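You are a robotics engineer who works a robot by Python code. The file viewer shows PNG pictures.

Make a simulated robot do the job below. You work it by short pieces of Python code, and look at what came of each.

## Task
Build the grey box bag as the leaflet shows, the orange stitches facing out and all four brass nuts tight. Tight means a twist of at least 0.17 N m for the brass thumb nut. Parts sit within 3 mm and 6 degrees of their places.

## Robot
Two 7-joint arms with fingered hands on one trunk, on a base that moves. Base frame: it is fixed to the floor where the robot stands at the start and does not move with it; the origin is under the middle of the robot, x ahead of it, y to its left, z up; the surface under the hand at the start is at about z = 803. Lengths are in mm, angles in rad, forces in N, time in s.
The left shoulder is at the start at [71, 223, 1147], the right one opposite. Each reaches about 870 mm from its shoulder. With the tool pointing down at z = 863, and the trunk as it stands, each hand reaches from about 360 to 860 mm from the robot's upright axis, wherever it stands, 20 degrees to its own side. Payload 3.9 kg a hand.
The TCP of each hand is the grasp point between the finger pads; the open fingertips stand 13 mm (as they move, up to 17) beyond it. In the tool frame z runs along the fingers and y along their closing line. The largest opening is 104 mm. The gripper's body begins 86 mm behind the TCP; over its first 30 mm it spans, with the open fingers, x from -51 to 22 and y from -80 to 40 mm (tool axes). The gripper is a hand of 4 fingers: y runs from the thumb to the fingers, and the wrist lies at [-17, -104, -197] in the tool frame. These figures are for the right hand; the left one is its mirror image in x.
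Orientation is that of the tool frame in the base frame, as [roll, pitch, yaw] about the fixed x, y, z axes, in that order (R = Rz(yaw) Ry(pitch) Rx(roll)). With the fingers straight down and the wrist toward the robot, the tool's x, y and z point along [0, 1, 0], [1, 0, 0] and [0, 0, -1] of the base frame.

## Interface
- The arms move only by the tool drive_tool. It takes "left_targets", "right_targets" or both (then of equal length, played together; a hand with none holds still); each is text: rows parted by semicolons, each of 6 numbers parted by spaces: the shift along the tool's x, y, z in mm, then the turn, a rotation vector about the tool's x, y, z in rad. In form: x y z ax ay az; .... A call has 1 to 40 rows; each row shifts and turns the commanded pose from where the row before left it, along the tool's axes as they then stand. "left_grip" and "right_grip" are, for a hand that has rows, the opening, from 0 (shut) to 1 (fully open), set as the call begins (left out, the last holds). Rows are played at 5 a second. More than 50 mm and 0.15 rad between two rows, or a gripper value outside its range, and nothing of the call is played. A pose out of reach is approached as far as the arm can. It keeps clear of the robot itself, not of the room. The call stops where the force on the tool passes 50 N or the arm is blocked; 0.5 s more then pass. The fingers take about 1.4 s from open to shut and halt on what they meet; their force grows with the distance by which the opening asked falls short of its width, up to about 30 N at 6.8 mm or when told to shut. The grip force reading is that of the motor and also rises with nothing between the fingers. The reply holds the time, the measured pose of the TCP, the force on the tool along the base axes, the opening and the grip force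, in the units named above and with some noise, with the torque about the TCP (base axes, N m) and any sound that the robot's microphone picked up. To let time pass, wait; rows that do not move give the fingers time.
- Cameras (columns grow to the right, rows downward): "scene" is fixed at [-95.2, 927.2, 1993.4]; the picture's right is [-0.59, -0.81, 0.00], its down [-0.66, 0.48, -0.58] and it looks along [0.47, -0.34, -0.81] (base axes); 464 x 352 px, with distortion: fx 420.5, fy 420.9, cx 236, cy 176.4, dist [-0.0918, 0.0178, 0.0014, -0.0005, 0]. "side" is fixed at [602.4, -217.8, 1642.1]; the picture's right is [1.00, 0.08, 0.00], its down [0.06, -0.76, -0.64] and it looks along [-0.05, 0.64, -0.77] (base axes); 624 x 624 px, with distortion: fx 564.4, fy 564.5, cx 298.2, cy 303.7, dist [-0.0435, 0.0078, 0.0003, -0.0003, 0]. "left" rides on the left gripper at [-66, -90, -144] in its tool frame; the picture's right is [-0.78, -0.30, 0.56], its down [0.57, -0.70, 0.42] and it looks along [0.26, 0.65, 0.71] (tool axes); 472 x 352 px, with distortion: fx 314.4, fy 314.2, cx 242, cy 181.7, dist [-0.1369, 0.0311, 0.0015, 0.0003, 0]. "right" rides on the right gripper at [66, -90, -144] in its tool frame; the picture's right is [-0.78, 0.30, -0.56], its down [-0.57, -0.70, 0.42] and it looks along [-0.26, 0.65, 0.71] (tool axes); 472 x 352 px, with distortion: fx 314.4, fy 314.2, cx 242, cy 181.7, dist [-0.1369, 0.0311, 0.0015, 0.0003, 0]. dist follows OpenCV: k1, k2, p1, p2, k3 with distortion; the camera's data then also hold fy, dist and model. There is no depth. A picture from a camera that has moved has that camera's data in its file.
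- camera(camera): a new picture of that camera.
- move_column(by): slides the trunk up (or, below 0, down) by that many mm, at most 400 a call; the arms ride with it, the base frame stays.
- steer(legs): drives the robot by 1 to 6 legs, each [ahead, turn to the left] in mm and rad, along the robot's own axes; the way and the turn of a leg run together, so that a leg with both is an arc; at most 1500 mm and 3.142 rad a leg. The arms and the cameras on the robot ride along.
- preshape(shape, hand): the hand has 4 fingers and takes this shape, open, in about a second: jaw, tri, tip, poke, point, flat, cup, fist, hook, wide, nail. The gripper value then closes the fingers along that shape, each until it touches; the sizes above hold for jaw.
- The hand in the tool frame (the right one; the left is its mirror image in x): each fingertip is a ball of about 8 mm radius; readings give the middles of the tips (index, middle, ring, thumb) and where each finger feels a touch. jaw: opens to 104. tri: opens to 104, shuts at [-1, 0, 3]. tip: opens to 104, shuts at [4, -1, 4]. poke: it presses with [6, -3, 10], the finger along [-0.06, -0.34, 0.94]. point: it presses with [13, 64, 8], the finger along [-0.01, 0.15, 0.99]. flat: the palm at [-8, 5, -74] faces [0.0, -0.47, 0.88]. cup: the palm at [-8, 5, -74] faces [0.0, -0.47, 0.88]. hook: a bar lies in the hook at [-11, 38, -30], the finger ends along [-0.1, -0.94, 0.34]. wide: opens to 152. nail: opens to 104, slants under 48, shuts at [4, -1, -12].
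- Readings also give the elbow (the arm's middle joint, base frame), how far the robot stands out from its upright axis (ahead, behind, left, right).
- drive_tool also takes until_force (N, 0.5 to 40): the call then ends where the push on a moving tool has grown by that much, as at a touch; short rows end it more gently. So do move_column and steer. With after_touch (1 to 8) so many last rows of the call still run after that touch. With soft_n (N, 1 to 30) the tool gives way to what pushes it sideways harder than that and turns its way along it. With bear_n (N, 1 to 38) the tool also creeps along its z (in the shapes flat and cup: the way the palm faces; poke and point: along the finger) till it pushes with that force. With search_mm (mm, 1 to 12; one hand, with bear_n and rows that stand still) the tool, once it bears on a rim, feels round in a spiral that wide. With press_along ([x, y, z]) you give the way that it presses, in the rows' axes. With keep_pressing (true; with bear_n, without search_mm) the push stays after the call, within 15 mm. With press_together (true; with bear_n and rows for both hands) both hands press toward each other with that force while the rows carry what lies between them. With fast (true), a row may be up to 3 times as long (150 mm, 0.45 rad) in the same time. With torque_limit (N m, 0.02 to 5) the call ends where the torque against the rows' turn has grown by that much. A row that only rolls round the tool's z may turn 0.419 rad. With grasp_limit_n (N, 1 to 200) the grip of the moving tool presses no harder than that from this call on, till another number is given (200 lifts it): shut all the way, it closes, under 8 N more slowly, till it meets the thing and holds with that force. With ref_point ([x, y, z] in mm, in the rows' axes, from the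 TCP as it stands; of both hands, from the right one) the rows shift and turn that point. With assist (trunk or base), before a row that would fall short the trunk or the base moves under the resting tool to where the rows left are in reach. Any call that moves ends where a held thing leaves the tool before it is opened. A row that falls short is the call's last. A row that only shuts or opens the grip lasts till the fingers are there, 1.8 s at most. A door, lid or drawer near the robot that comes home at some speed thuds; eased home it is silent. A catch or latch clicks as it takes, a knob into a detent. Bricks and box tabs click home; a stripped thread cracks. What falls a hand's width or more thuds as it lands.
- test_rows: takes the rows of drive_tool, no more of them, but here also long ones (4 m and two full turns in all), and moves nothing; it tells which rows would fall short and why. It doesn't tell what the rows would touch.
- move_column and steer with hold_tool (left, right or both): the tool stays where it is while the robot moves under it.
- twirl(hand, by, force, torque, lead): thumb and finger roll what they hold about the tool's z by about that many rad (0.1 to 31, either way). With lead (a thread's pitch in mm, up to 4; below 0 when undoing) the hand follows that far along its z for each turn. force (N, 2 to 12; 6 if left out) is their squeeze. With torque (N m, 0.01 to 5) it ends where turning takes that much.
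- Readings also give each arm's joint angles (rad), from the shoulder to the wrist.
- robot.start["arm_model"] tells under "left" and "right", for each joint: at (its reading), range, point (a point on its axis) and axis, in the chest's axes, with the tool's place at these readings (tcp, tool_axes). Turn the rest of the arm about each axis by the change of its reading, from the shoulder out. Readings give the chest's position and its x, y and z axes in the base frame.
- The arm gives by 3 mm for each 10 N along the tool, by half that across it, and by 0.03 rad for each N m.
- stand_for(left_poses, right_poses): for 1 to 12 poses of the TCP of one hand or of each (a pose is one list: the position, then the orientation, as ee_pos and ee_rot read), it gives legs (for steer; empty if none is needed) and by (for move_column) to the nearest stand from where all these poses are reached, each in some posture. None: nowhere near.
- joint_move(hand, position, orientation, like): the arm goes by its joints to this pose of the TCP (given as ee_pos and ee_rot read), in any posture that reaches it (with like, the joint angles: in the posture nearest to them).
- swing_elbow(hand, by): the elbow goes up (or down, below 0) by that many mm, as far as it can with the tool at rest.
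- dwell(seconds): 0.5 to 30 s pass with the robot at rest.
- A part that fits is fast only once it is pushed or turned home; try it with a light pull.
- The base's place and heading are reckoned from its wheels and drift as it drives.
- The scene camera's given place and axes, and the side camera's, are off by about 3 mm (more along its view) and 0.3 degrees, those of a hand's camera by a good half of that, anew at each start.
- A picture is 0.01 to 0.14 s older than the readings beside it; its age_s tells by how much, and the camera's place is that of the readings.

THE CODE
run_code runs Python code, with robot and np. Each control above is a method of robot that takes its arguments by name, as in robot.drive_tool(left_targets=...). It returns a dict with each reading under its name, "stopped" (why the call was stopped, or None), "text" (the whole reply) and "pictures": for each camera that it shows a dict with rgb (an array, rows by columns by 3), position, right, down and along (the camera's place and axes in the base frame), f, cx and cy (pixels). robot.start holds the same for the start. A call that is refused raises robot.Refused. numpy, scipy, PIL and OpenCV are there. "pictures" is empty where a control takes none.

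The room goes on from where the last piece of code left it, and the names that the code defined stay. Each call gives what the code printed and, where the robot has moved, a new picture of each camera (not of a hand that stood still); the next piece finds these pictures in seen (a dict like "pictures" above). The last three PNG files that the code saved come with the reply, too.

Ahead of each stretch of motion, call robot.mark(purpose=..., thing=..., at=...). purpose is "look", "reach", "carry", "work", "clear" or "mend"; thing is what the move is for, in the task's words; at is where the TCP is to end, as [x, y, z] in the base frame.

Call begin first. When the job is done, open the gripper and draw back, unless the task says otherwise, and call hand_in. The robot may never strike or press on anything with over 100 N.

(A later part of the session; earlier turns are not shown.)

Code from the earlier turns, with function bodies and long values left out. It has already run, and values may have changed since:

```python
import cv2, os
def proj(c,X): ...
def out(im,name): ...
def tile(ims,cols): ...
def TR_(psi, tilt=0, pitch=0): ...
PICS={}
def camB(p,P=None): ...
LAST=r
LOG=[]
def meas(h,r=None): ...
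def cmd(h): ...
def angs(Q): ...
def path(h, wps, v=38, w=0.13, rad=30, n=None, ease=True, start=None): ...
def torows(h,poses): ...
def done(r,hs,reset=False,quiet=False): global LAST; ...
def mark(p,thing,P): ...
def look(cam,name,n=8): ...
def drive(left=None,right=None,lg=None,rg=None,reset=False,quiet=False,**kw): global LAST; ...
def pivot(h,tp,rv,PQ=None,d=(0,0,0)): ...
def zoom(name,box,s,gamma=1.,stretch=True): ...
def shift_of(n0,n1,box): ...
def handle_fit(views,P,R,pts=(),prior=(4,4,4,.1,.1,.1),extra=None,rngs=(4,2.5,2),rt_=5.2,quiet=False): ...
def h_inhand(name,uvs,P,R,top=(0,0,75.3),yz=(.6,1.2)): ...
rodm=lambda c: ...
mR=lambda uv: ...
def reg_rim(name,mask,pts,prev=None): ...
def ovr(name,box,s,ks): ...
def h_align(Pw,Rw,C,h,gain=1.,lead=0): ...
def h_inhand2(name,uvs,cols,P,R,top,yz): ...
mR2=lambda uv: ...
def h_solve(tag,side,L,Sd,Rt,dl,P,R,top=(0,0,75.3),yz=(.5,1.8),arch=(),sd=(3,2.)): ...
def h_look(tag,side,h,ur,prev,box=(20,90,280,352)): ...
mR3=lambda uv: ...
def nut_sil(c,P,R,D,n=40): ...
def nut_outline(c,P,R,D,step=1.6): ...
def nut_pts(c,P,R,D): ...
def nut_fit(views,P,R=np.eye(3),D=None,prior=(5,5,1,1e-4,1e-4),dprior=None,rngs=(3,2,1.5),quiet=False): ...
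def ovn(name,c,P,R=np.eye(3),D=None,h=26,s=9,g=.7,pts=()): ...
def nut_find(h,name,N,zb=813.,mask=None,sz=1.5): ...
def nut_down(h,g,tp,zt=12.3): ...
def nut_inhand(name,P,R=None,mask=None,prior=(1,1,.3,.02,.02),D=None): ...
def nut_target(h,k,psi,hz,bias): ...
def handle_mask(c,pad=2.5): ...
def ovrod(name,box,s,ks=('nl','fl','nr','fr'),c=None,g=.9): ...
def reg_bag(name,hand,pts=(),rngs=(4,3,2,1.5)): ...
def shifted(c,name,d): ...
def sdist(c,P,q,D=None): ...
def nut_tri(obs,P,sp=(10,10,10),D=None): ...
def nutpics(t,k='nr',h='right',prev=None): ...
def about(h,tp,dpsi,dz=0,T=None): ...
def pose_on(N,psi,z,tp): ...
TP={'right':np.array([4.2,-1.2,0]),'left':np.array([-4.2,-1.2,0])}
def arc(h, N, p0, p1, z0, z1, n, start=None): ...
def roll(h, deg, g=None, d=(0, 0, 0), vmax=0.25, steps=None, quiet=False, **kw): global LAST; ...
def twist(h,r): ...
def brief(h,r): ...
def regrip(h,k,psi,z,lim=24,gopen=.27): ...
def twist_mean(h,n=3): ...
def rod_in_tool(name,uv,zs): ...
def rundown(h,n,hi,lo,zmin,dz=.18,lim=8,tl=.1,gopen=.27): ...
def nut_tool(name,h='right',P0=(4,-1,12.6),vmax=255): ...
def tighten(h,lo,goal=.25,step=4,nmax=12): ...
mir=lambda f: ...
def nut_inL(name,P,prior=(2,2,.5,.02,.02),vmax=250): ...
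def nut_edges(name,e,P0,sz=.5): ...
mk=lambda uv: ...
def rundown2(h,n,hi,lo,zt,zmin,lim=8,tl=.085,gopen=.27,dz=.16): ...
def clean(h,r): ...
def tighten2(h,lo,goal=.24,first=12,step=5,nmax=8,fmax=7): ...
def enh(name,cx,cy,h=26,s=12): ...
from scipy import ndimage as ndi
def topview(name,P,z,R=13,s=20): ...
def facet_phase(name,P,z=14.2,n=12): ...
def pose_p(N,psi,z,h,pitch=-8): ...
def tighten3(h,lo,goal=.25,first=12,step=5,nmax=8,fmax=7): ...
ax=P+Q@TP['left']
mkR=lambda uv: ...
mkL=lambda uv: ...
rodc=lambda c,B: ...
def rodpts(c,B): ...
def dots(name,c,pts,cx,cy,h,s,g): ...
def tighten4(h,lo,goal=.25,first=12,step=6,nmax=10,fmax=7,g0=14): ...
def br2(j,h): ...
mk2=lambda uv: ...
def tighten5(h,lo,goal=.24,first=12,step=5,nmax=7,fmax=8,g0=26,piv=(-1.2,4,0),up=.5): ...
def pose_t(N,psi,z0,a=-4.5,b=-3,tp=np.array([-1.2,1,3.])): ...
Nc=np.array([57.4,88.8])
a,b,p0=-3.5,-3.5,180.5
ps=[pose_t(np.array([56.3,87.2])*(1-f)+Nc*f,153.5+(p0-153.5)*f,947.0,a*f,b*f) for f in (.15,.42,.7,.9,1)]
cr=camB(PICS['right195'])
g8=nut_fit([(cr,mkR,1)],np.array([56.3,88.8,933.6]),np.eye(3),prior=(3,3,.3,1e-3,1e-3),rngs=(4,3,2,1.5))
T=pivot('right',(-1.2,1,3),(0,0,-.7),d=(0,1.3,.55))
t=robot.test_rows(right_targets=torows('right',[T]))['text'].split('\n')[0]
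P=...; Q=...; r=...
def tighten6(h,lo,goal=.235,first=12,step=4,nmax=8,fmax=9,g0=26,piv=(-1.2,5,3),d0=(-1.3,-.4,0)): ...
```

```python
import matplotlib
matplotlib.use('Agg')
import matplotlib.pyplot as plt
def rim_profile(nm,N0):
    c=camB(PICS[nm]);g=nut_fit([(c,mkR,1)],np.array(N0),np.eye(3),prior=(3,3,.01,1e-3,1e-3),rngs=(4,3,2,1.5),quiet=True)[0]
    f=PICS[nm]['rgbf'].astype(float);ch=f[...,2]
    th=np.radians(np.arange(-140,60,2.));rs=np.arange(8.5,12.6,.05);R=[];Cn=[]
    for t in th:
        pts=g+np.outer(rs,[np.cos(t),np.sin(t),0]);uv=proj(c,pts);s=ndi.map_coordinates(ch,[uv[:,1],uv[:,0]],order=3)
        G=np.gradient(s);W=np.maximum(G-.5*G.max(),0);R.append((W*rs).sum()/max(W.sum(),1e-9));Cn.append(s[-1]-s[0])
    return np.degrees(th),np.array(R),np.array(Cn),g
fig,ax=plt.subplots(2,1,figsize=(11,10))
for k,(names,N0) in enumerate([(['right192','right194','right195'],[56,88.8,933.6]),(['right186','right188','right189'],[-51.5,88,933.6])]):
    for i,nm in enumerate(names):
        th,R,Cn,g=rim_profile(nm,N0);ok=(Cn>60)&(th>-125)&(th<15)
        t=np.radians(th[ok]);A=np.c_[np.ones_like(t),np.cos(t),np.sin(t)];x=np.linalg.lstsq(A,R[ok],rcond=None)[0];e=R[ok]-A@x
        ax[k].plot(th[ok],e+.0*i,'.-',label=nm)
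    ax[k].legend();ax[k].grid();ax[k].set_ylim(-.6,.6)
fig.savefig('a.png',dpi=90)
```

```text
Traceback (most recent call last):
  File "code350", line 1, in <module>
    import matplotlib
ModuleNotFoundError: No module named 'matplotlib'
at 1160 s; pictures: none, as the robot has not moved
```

```python
def rim_profile(nm,N0):
    c=camB(PICS[nm]);g=nut_fit([(c,mkR,1)],np.array(N0),np.eye(3),prior=(3,3,.01,1e-3,1e-3),rngs=(4,3,2,1.5),quiet=True)[0]
    f=PICS[nm]['rgbf'].astype(float);ch=f[...,2]
    th=np.radians(np.arange(-140,60,2.));rs=np.arange(8.5,12.6,.05);R=[];Cn=[]
    for t in th:
        pts=g+np.outer(rs,[np.cos(t),np.sin(t),0]);uv=proj(c,pts);s=ndi.map_coordinates(ch,[uv[:,1],uv[:,0]],order=3)
        G=np.gradient(s);W=np.maximum(G-.5*G.max(),0);R.append((W*rs).sum()/max(W.sum(),1e-9));Cn.append(s[-1]-s[0])
    return np.degrees(th),np.array(R),np.array(Cn),g
def plotp(sets):
    im=np.full((330*len(sets),1100,3),255,np.uint8);cols=[(255,0,0),(0,150,0),(0,0,255),(0,0,0),(200,0,200)]
    for k,(names,N0) in enumerate(sets):
        y0=330*k+165;X=lambda t:int((t+130)*7)
        for t in range(-120,30,10):cv2.line(im,(X(t),y0-150),(X(t),y0+150),(225,225,225),1);cv2.putText(im,str(t),(X(t)-14,y0+160),0,.4,(0,0,0))
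        cv2.line(im,(0,y0),(1100,y0),(200,200,200),1)
        for i,nm in enumerate(names):
            th,R,Cn,g=rim_profile(nm,N0);ok=(Cn>50)&(th>-125)&(th<15)
            t=np.radians(th[ok]);A=np.c_[np.ones_like(t),np.cos(t),np.sin(t)];x=np.linalg.lstsq(A,R[ok],rcond=None)[0];e=R[ok]-A@x
            for tt,ee in zip(th[ok],e):cv2.circle(im,(X(tt),int(y0-400*np.clip(ee,-.38,.38))),3,cols[i],-1)
            cv2.putText(im,nm,(1000,y0-130+20*i),0,.5,cols[i])
            for n in (10,12,14,16):
                B=np.c_[A,np.cos(n*t),np.sin(n*t)];y=np.linalg.lstsq(B,R[ok],rcond=None)[0];print(nm,n,'amp %.3f ph %.1f'%(np.hypot(y[3],y[4]),np.degrees(np.arctan2(y[4],y[3]))/n%(360/n)),end=' | ')
            print()
    return im
out(plotp([(['right191','right192','right194','right195'],[56,88.8,933.6]),(['right186','right188','right189'],[-51.5,88,933.6])]),'a.png')
```

```text
right191 10 amp 0.128 ph 5.8 | right191 12 amp 0.166 ph 20.7 | right191 14 amp 0.038 ph 6.3 | right191 16 amp 0.056 ph 6.8 | 
right192 10 amp 0.210 ph 29.7 | right192 12 amp 0.146 ph 19.0 | right192 14 amp 0.172 ph 12.5 | right192 16 amp 0.191 ph 5.1 | 
right194 10 amp 0.092 ph 22.6 | right194 12 amp 0.059 ph 3.7 | right194 14 amp 0.140 ph 14.9 | right194 16 amp 0.229 ph 3.9 | 
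right195 10 amp 0.036 ph 18.1 | right195 12 amp 0.045 ph 28.2 | right195 14 amp 0.131 ph 14.2 | right195 16 amp 0.178 ph 4.3 | 
right186 10 amp 0.075 ph 12.2 | right186 12 amp 0.133 ph 27.0 | right186 14 amp 0.041 ph 12.4 | right186 16 amp 0.036 ph 7.3 | 
right188 10 amp 0.074 ph 6.6 | right188 12 amp 0.129 ph 23.8 | right188 14 amp 0.076 ph 13.1 | right188 16 amp 0.026 ph 7.6 | 
right189 10 amp 0.046 ph 25.0 | right189 12 amp 0.030 ph 13.6 | right189 14 amp 0.023 ph 7.1 | right189 16 amp 0.084 ph 8.4 |
at 1160 s; pictures: a.png
```

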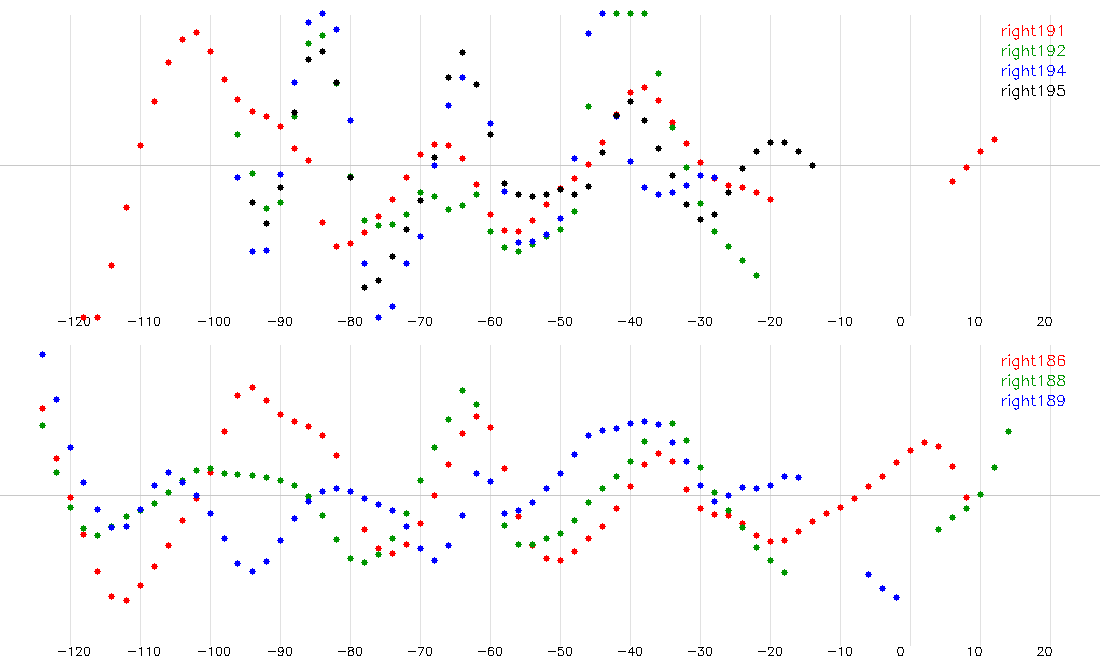

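```python
def rim_profile(nm,N0):
    c=camB(PICS[nm]);g=nut_fit([(c,mkR,1)],np.array(N0),np.eye(3),prior=(3,3,.01,1e-3,1e-3),rngs=(4,3,2,1.5),quiet=True)[0]
    f=PICS[nm]['rgbf'].astype(float);ch=f@[.299,.587,.114]
    th=np.radians(np.arange(-140,60,2.));rs=np.arange(8.5,12.6,.05);R=[];Cn=[]
    for t in th:
        pts=g+np.outer(rs,[np.cos(t),np.sin(t),0]);uv=proj(c,pts);s=ndi.map_coordinates(ch,[uv[:,1],uv[:,0]],order=3)
        G=np.gradient(s);W=np.maximum(G-.3*G.max(),0);R.append((W*rs).sum()/max(W.sum(),1e-9));Cn.append(s[-1]-s[0])
    return np.degrees(th),np.array(R),np.array(Cn)*1.6,g
out(plotp([(['right191','right192','right194','right195'],[56,88.8,933.6]),(['right186','right188','right189'],[-51.5,88,933.6])]),'a.png')
def tv(nm,N0,z):
    c=camB(PICS[nm]);g=nut_fit([(c,mkR,1)],np.array(N0),np.eye(3),prior=(3,3,.01,1e-3,1e-3),rngs=(4,3,2,1.5),quiet=True)[0]
    im=topview(nm,g,z,R=15,s=11);return (255*(im.clip(0,255)/255)**.8).astype(np.uint8)
out(tile([tv(n,[56,88.8,933.6],z) for z in (0,14.2) for n in ['right191','right192','right194','right195']],4),'b.png')
```

```text
right191 10 amp 0.085 ph 2.3 | right191 12 amp 0.106 ph 23.0 | right191 14 amp 0.138 ph 13.1 | right191 16 amp 0.169 ph 3.9 | 
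right192 10 amp 0.265 ph 30.1 | right192 12 amp 0.219 ph 18.2 | right192 14 amp 0.291 ph 10.9 | right192 16 amp 0.326 ph 3.7 | 
right194 10 amp 0.236 ph 20.9 | right194 12 amp 0.162 ph 7.5 | right194 14 amp 0.037 ph 14.3 | right194 16 amp 0.200 ph 2.8 | 
right195 10 amp 0.087 ph 12.2 | right195 12 amp 0.170 ph 27.9 | right195 14 amp 0.233 ph 14.7 | right195 16 amp 0.251 ph 4.9 | 
right186 10 amp 0.043 ph 13.8 | right186 12 amp 0.132 ph 29.5 | right186 14 amp 0.125 ph 16.3 | right186 16 amp 0.100 ph 5.3 | 
right188 10 amp 0.148 ph 7.2 | right188 12 amp 0.185 ph 25.3 | right188 14 amp 0.180 ph 13.9 | right188 16 amp 0.137 ph 4.6 | 
right189 10 amp 0.108 ph 3.5 | right189 12 amp 0.074 ph 23.1 | right189 14 amp 0.049 ph 16.1 | right189 16 amp 0.125 ph 7.4 |
at 1160 s; pictures: a.png, b.png
```

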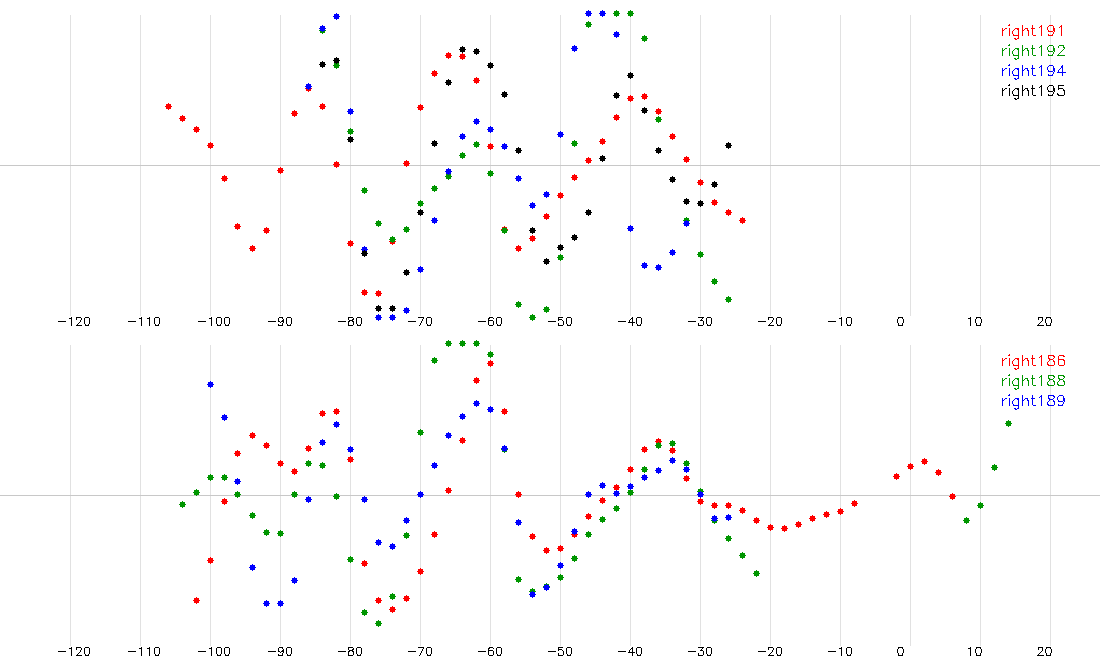

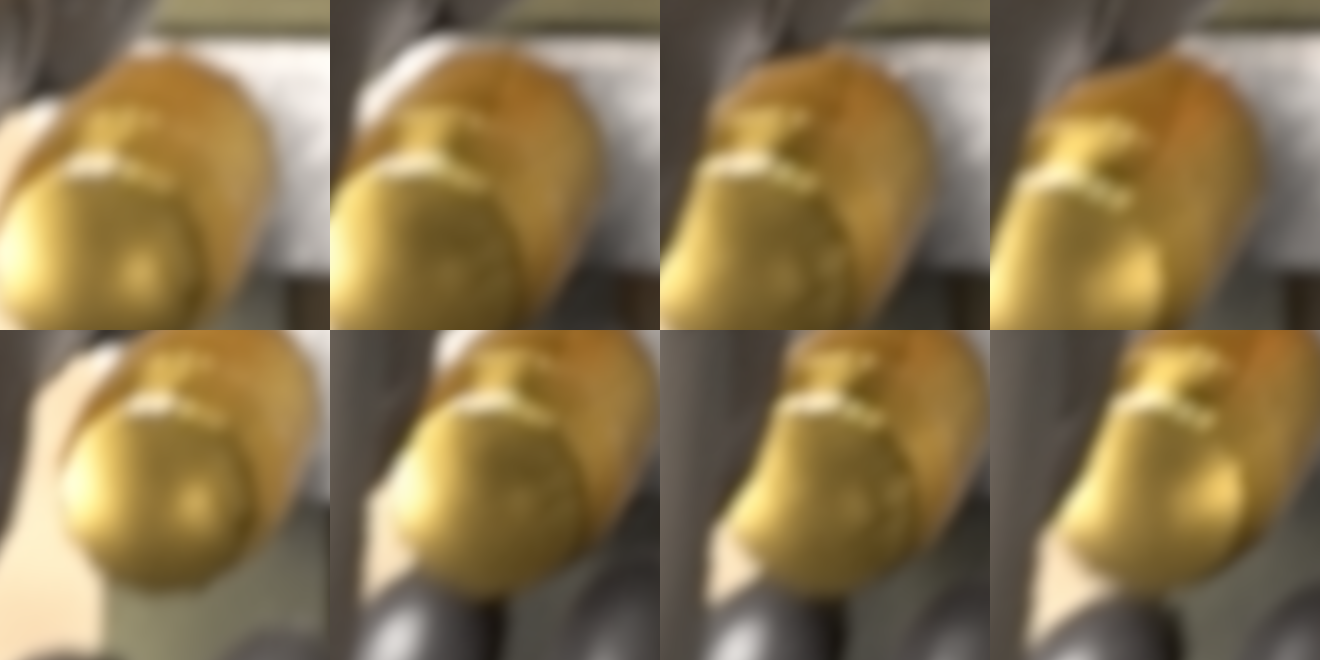

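```python
P,Q=cmd('right');print(P,angs(Q))
A=(P+[0,5,26],TR_(146,0,0));B=(np.array([45,104,1030.]),TR_(142));C=(np.array([20,60,1062.]),TR_(132))
ps1=path('right',[A,B,C],v=30,w=.12,rad=[10,25,0])
E=(np.array([-15,-275,1045.]),TR_(62))
ps2=path('right',[(np.array([-5,-130,1065.]),TR_(92)),E],v=42,w=.13,rad=40,start=C)
for p,q in ps1+ps2: print(p.round(1),angs(q).round(1))
t=robot.test_rows(right_targets=torows('right',ps1+ps2))['text'].split('\n')[0];print(t)
```

```text
[ 55.47  85.55 947.4 ] [143.91  -3.5   -3.5 ]
[ 55.5  87.6 958.3] [144.8  -2.   -2. ]
[ 54.2  92.1 980. ] [145.5  -0.   -0. ]
[  49.1   98.7 1007.7] [143.6   0.   -0. ]
[  41.7   96.2 1031.4] [140.7   0.   -0. ]
[  31.3   79.9 1047.5] [136.5   0.   -0. ]
[  23.8   66.6 1057.2] [133.5   0.   -0. ]
[  20.   60. 1062.] [132.   0.  -0.]
[  18.3   47.2 1062.2] [129.3   0.   -0. ]
[  15.    21.7 1062.6] [123.9   0.   -0. ]
[  10.6  -11.4 1063.1] [117.   0.  -0.]
[   6.2  -44.6 1063.7] [110.   0.  -0.]
[   1.9  -77.7 1064.2] [103.   0.  -0.]
[  -2.4 -110.9 1064.5] [96.  0. -0.]
[  -5.8 -144.3 1062.6] [89.  0. -0.]
[  -8.3 -178.  1058.4] [82.1  0.  -0. ]
[ -10.6 -211.7 1053.7] [75.1  0.  -0. ]
[ -12.8 -243.4 1049.4] [68.5  0.  -0. ]
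[ -14.3 -264.5 1046.5] [64.2  0.  -0. ]
[ -15. -275. 1045.] [62.  0. -0.]
every row is in reach
at 1160 s; pictures: scene, side
```

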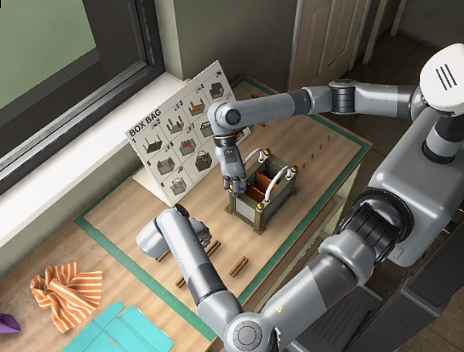

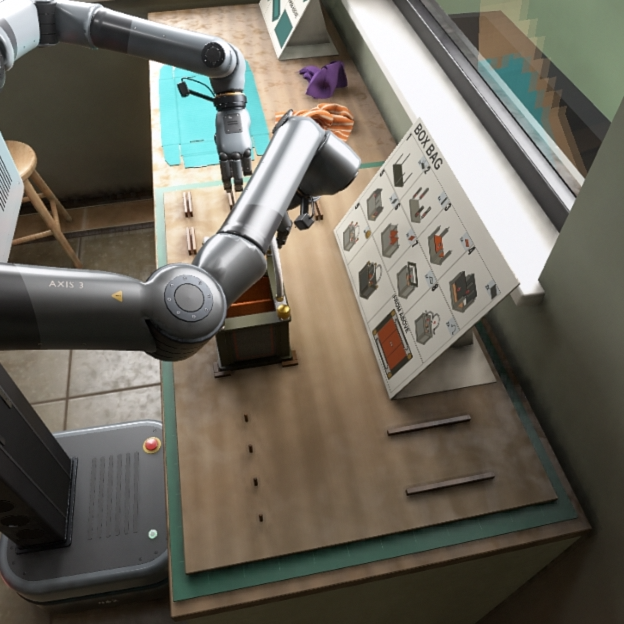

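```python
mark('clear','brass nut',E[0])
r=drive(right=ps1)
for c in ['right','left','side','scene']: look(c,c+'196')
for box in [(200,295,295,375),(210,335,290,372)]: print(shift_of('side178','side196',box))
for box in [(170,75,250,135),(130,60,175,110),(240,80,305,120),(340,110,430,200)]:
    try: print(box,shift_of('left190','left196',box))
    except Exception as e: print(box,'fail')
out(tile([zoom('left190',(110,0,320,160),3,.8),zoom('left196',(110,0,320,160),3,.8),zoom('side178',(175,220,325,390),3,.6),zoom('side196',(175,220,325,390),3,.6)],2),'a.png')
out(zoom('right196',(0,0,472,352),2,.9),'b.png')
```

```text
R t 1162.0 P [  19.5   60.  1059.5] ang [132.12  -0.29   0.44] dP [-0.5  0.  -2.5] dR [-0.13 -0.5   0.12] F [-0.2 -0.7  0.7] M [-0.02 -0.    0.  ] w 29.1 g 0.1 
   q [1.159, 0.415, -0.871, 1.644, 1.761, -1.552, -0.96] elb [ -80. -301. 1184.] tips [[8.8, 22.7, 3.7], [-11.5, 23.2, 3.6], [-29.6, -7.6, -54.6], [0.3, -23.7, 3.5]]
   >> right joints allow a turn about the tool's z of: [3.491, -2.269]
(array([ 0.54, -0.88], dtype=float32), 0.6769311780872012)
(array([ 0.51, -0.74], dtype=float32), 0.5989214261689437)
(170, 75, 250, 135) (array([0.36, 0.32], dtype=float32), 0.9741727556921568)
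(130, 60, 175, 110) (array([0.25, 0.55], dtype=float32), 0.9302056175788777)
(240, 80, 305, 120) (array([0.34, 0.02], dtype=float32), 0.9754519307188868)
(340, 110, 430, 200) (array([ 0.41, -0.14], dtype=float32), 0.9861071269211065)
at 1162 s; pictures: scene, right, side, a.png, b.png
```

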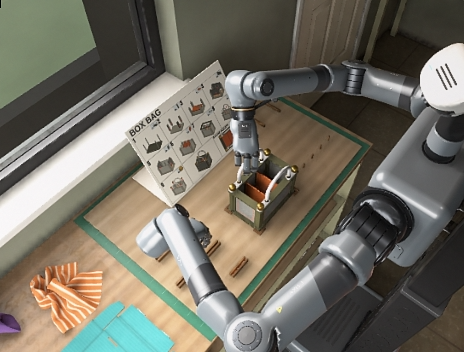

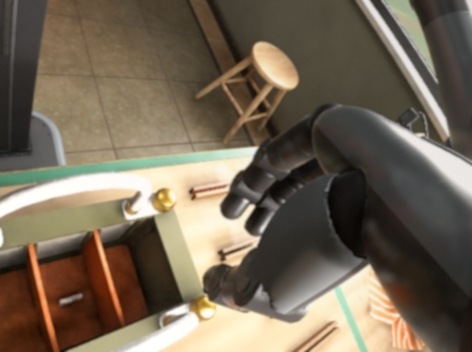

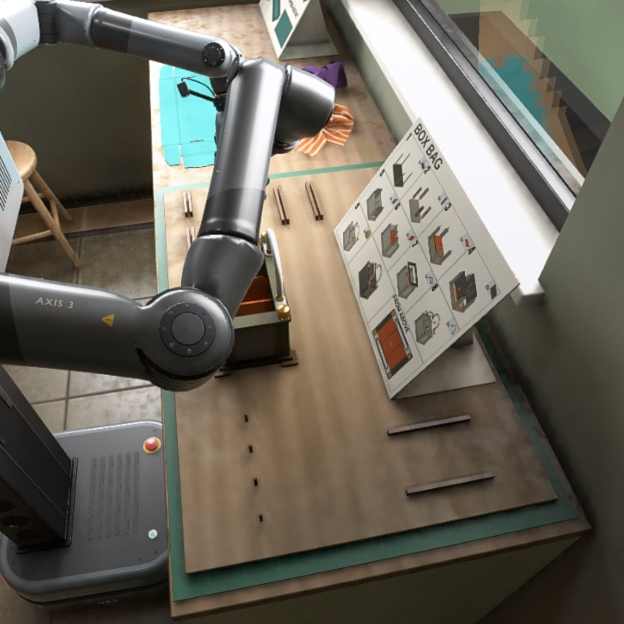

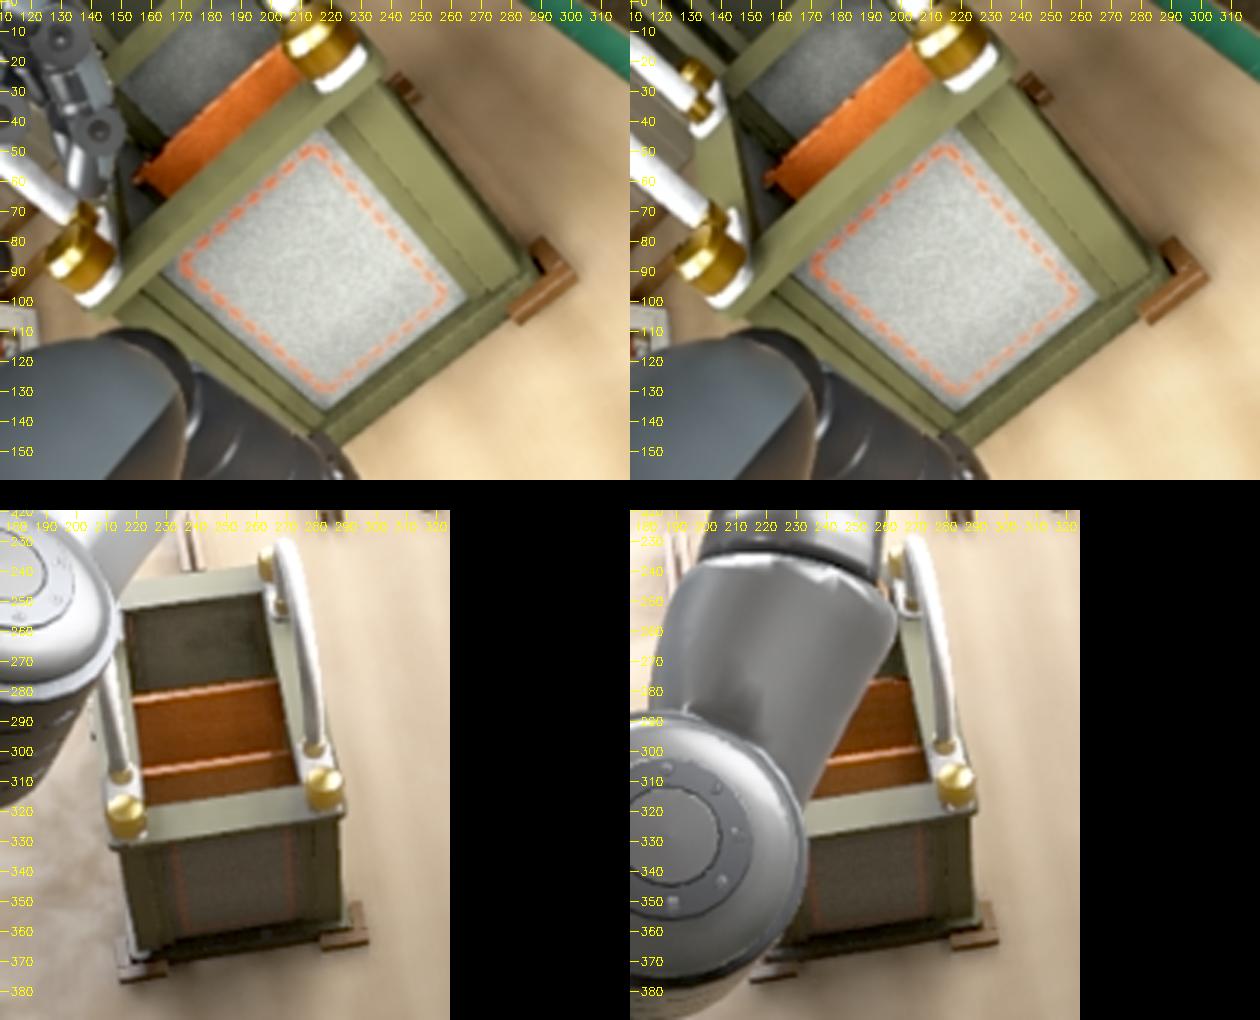

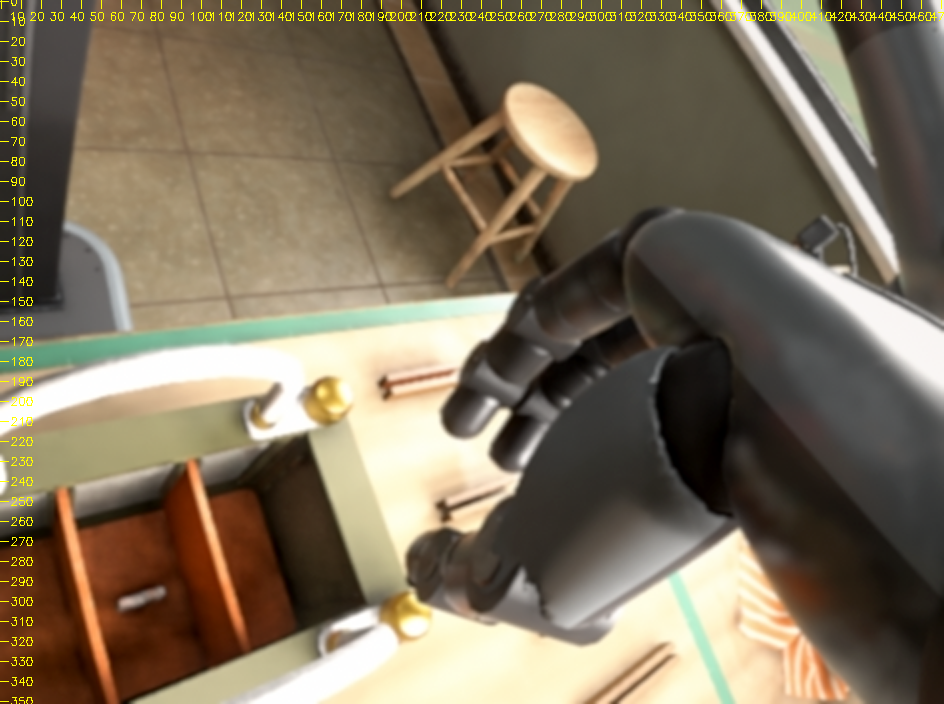

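```python
Pl,Ql=cmd('left');print(Pl,angs(Ql))
psl=path('left',[(Pl+[-50,25,70],Ql)],v=12,w=.1,n=len(ps2))
t=robot.test_rows(right_targets=torows('right',ps2),left_targets=torows('left',psl))['text'];print(t[:300])
mark('clear','grey box bag',E[0])
r=drive(left=psl,right=ps2,lg=1,rg=1)
for c in ['right','left','side','scene']: look(c,c+'197')
out(tile([zoom('side197',(175,220,325,390),4,.6),zoom('scene197',(205,135,325,250),6,.7)],2),'a.png')
out(tile([zoom('left197',(0,0,472,352),2,.8),zoom('right197',(0,0,472,352),2,.8)],1),'b.png')
```

```text
[ 10. 300. 922.] [-90.   0.  -0.]
every row is in reach
left fingertips at the last pose, as now bent (base frame): [[321.0, 698.0, 982.0], [340.0, 703.0, 982.0], [351.0, 736.0, 1040.0], [317.0, 745.0, 983.0]]
right fingertips at the last pose, as now bent (base frame): [[503.0, 172.0, 1040.0], [523.0, 169.0, 1040.0], [535.0, 135.0,
L t 1164.9 P [-38.4 324.8 987. ] ang [-90.14  -0.06   0.15] dP [ 1.6 -0.2 -5. ] dR [ 0.15  0.06 -0.14] F [-0.1  0.4  0. ] M [ 0.   -0.02  0.01] w 94.3 g 0.1 
   q [-0.351, 1.77, 0.11, 1.991, 2.342, -1.119, -1.456] elb [-345.  472. 1316.] tips [[-12.5, 59.4, 2.9], [10.3, 60.2, 4.6], [30.2, -7.5, -54.4], [0.3, -59.6, 1.4]]
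R t 1164.9 P [ -16.3 -276.4 1042.1] ang [62.1  -0.11 -0.38] dP [-1.3 -1.4 -2.9] dR [ 0.28 -0.28  0.1 ] F [ 0.8  0.2 -0.7] M [-0.03 -0.02 -0.01] w 97.3 g 0.1 
   q [-0.098, 1.628, 0.047, 2.389, 1.819, -0.881, -0.407] elb [-355. -546. 1278.] tips [[11.7, 58.7, 2.5], [-11.1, 59.7, 4.3], [-29.6, -7.6, -54.6], [-0.2, -60.1, 0.7]]
   >> left joints allow a turn about the tool's z of: [2.269, -1.745]
   >> right joints allow a turn about the tool's z of: [0.349, -3.142]
at 1167 s; pictures: scene, right, left, side, a.png, b.png
```

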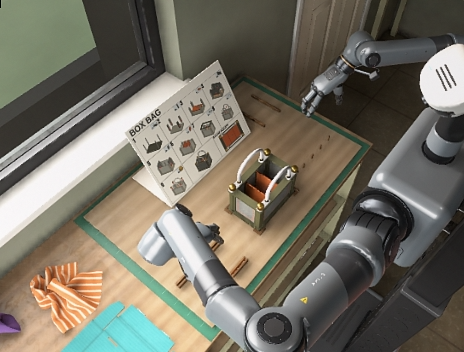

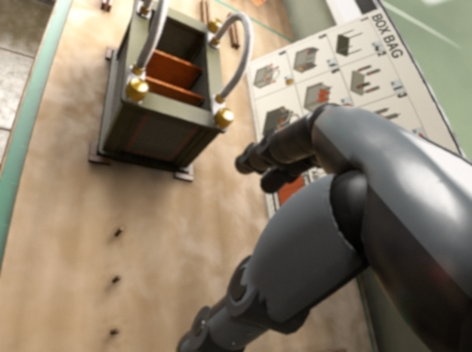

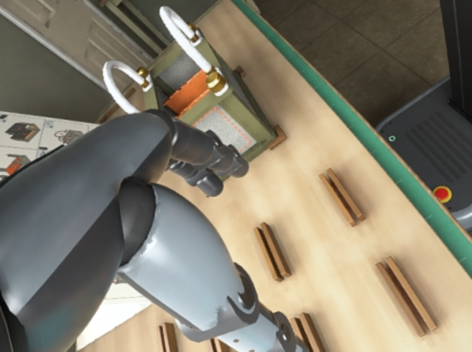

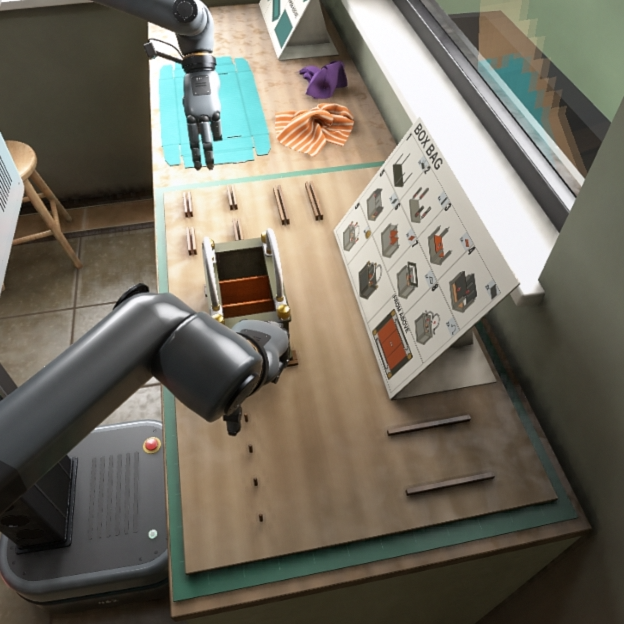

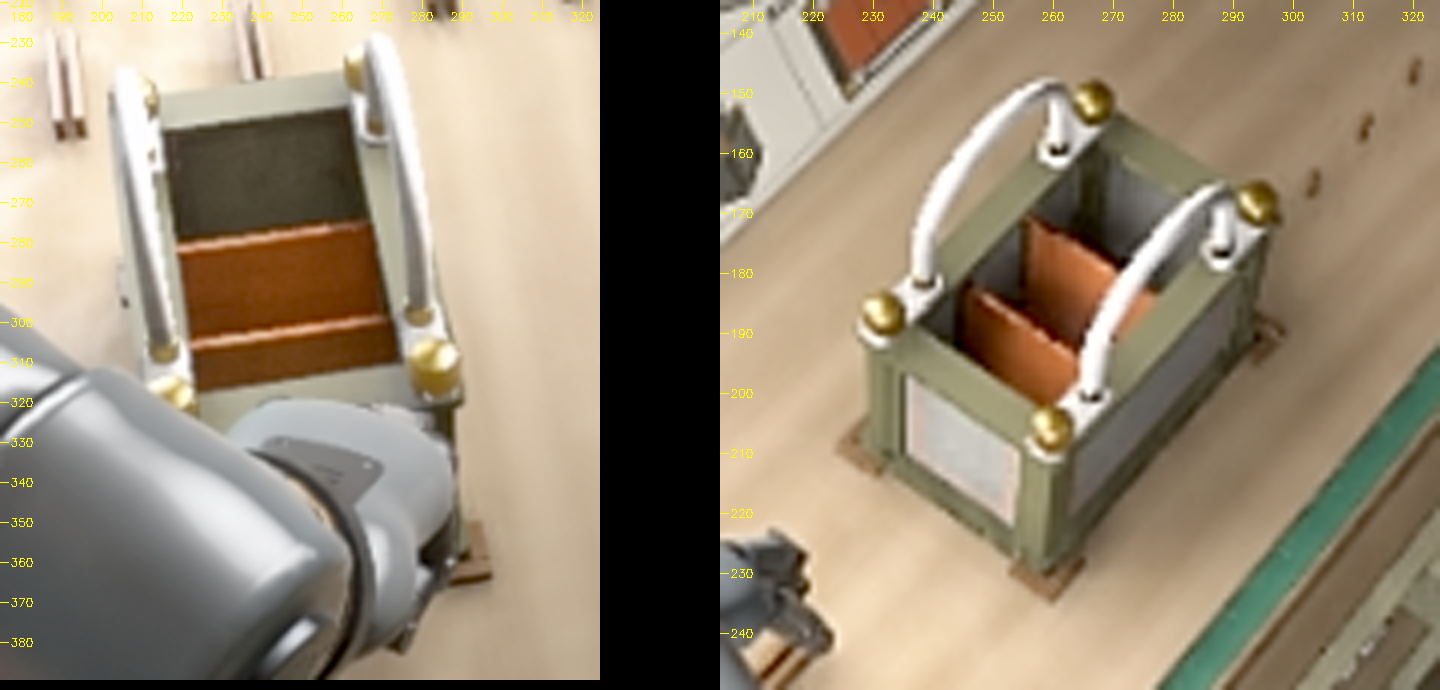

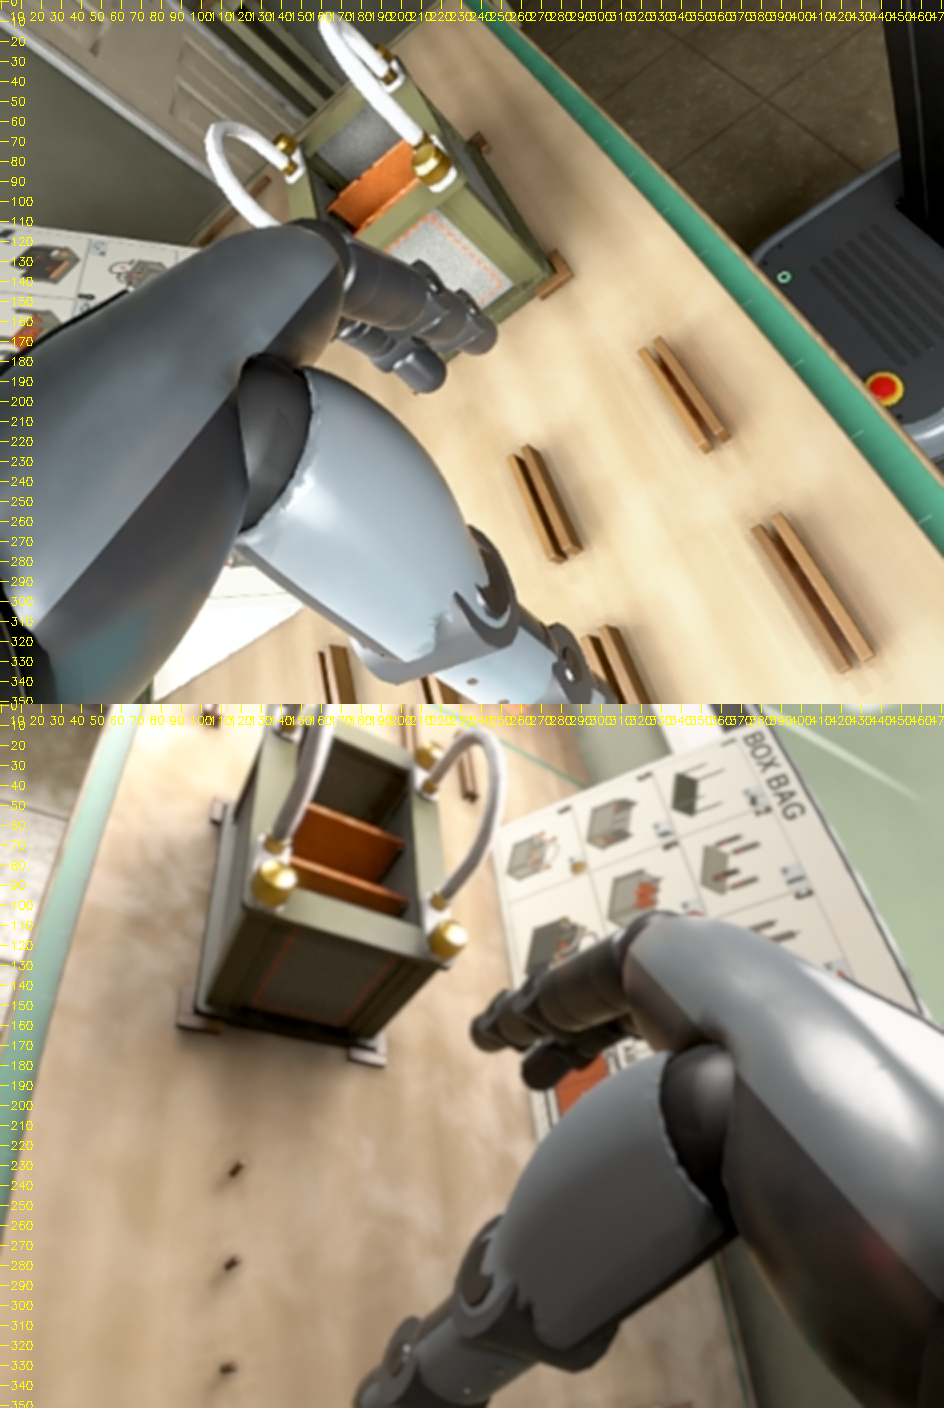

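```python
look('scene','scene198',n=32);look('side','side198',n=32)
def sat(nm,box,s,k=3.,g=.7):
    f=PICS[nm]['rgbf'][box[1]:box[3],box[0]:box[2]].astype(np.float32);f=cv2.resize(f,None,fx=s,fy=s,interpolation=cv2.INTER_CUBIC)
    m=f.mean(2,keepdims=True);f=(m+k*(f-m)).clip(0,255);return (255*(f/255)**g).astype(np.uint8)
out(sat('scene198',(220,145,305,240),10),'a.png')
f=PICS['side198']['rgbf'].astype(np.float32)
src=np.float32([[420,118],[519,286],[392,397],[333,232]]);W,H=1200,1000
M=cv2.getPerspectiveTransform(src,np.float32([[0,0],[W,0],[W,H],[0,H]]))
out(cv2.warpPerspective(f,M,(W,H),flags=cv2.INTER_CUBIC).clip(0,255).astype(np.uint8),'b.png')
print([ (q['time'],[l for l in q['text'].split('\n') if 'sound' in l or 'heard' in l or 'micro' in l]) for q in LOG if any(w in q['text'] for w in ('sound','heard','micro'))])
```

```text
[]
at 1173 s; pictures: a.png, b.png
```

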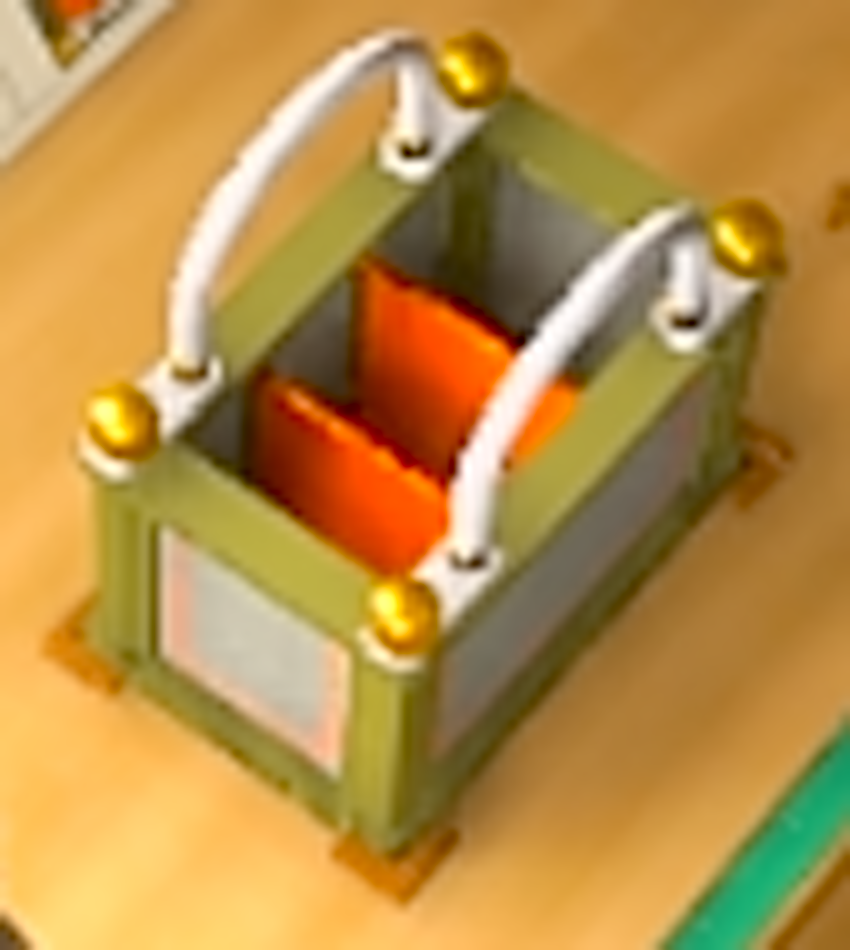

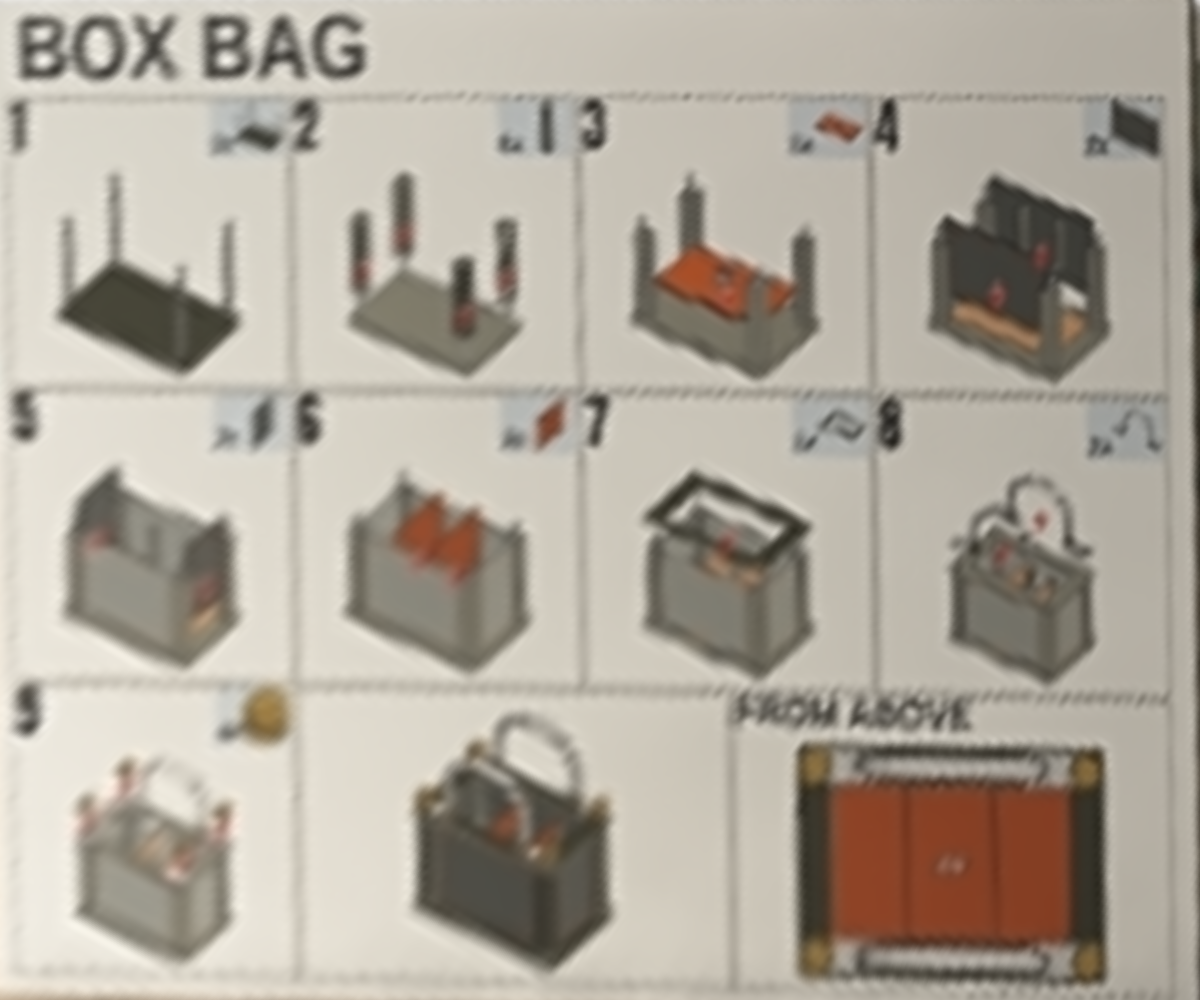

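Request:
hand_in()

```text
Handed in.
```

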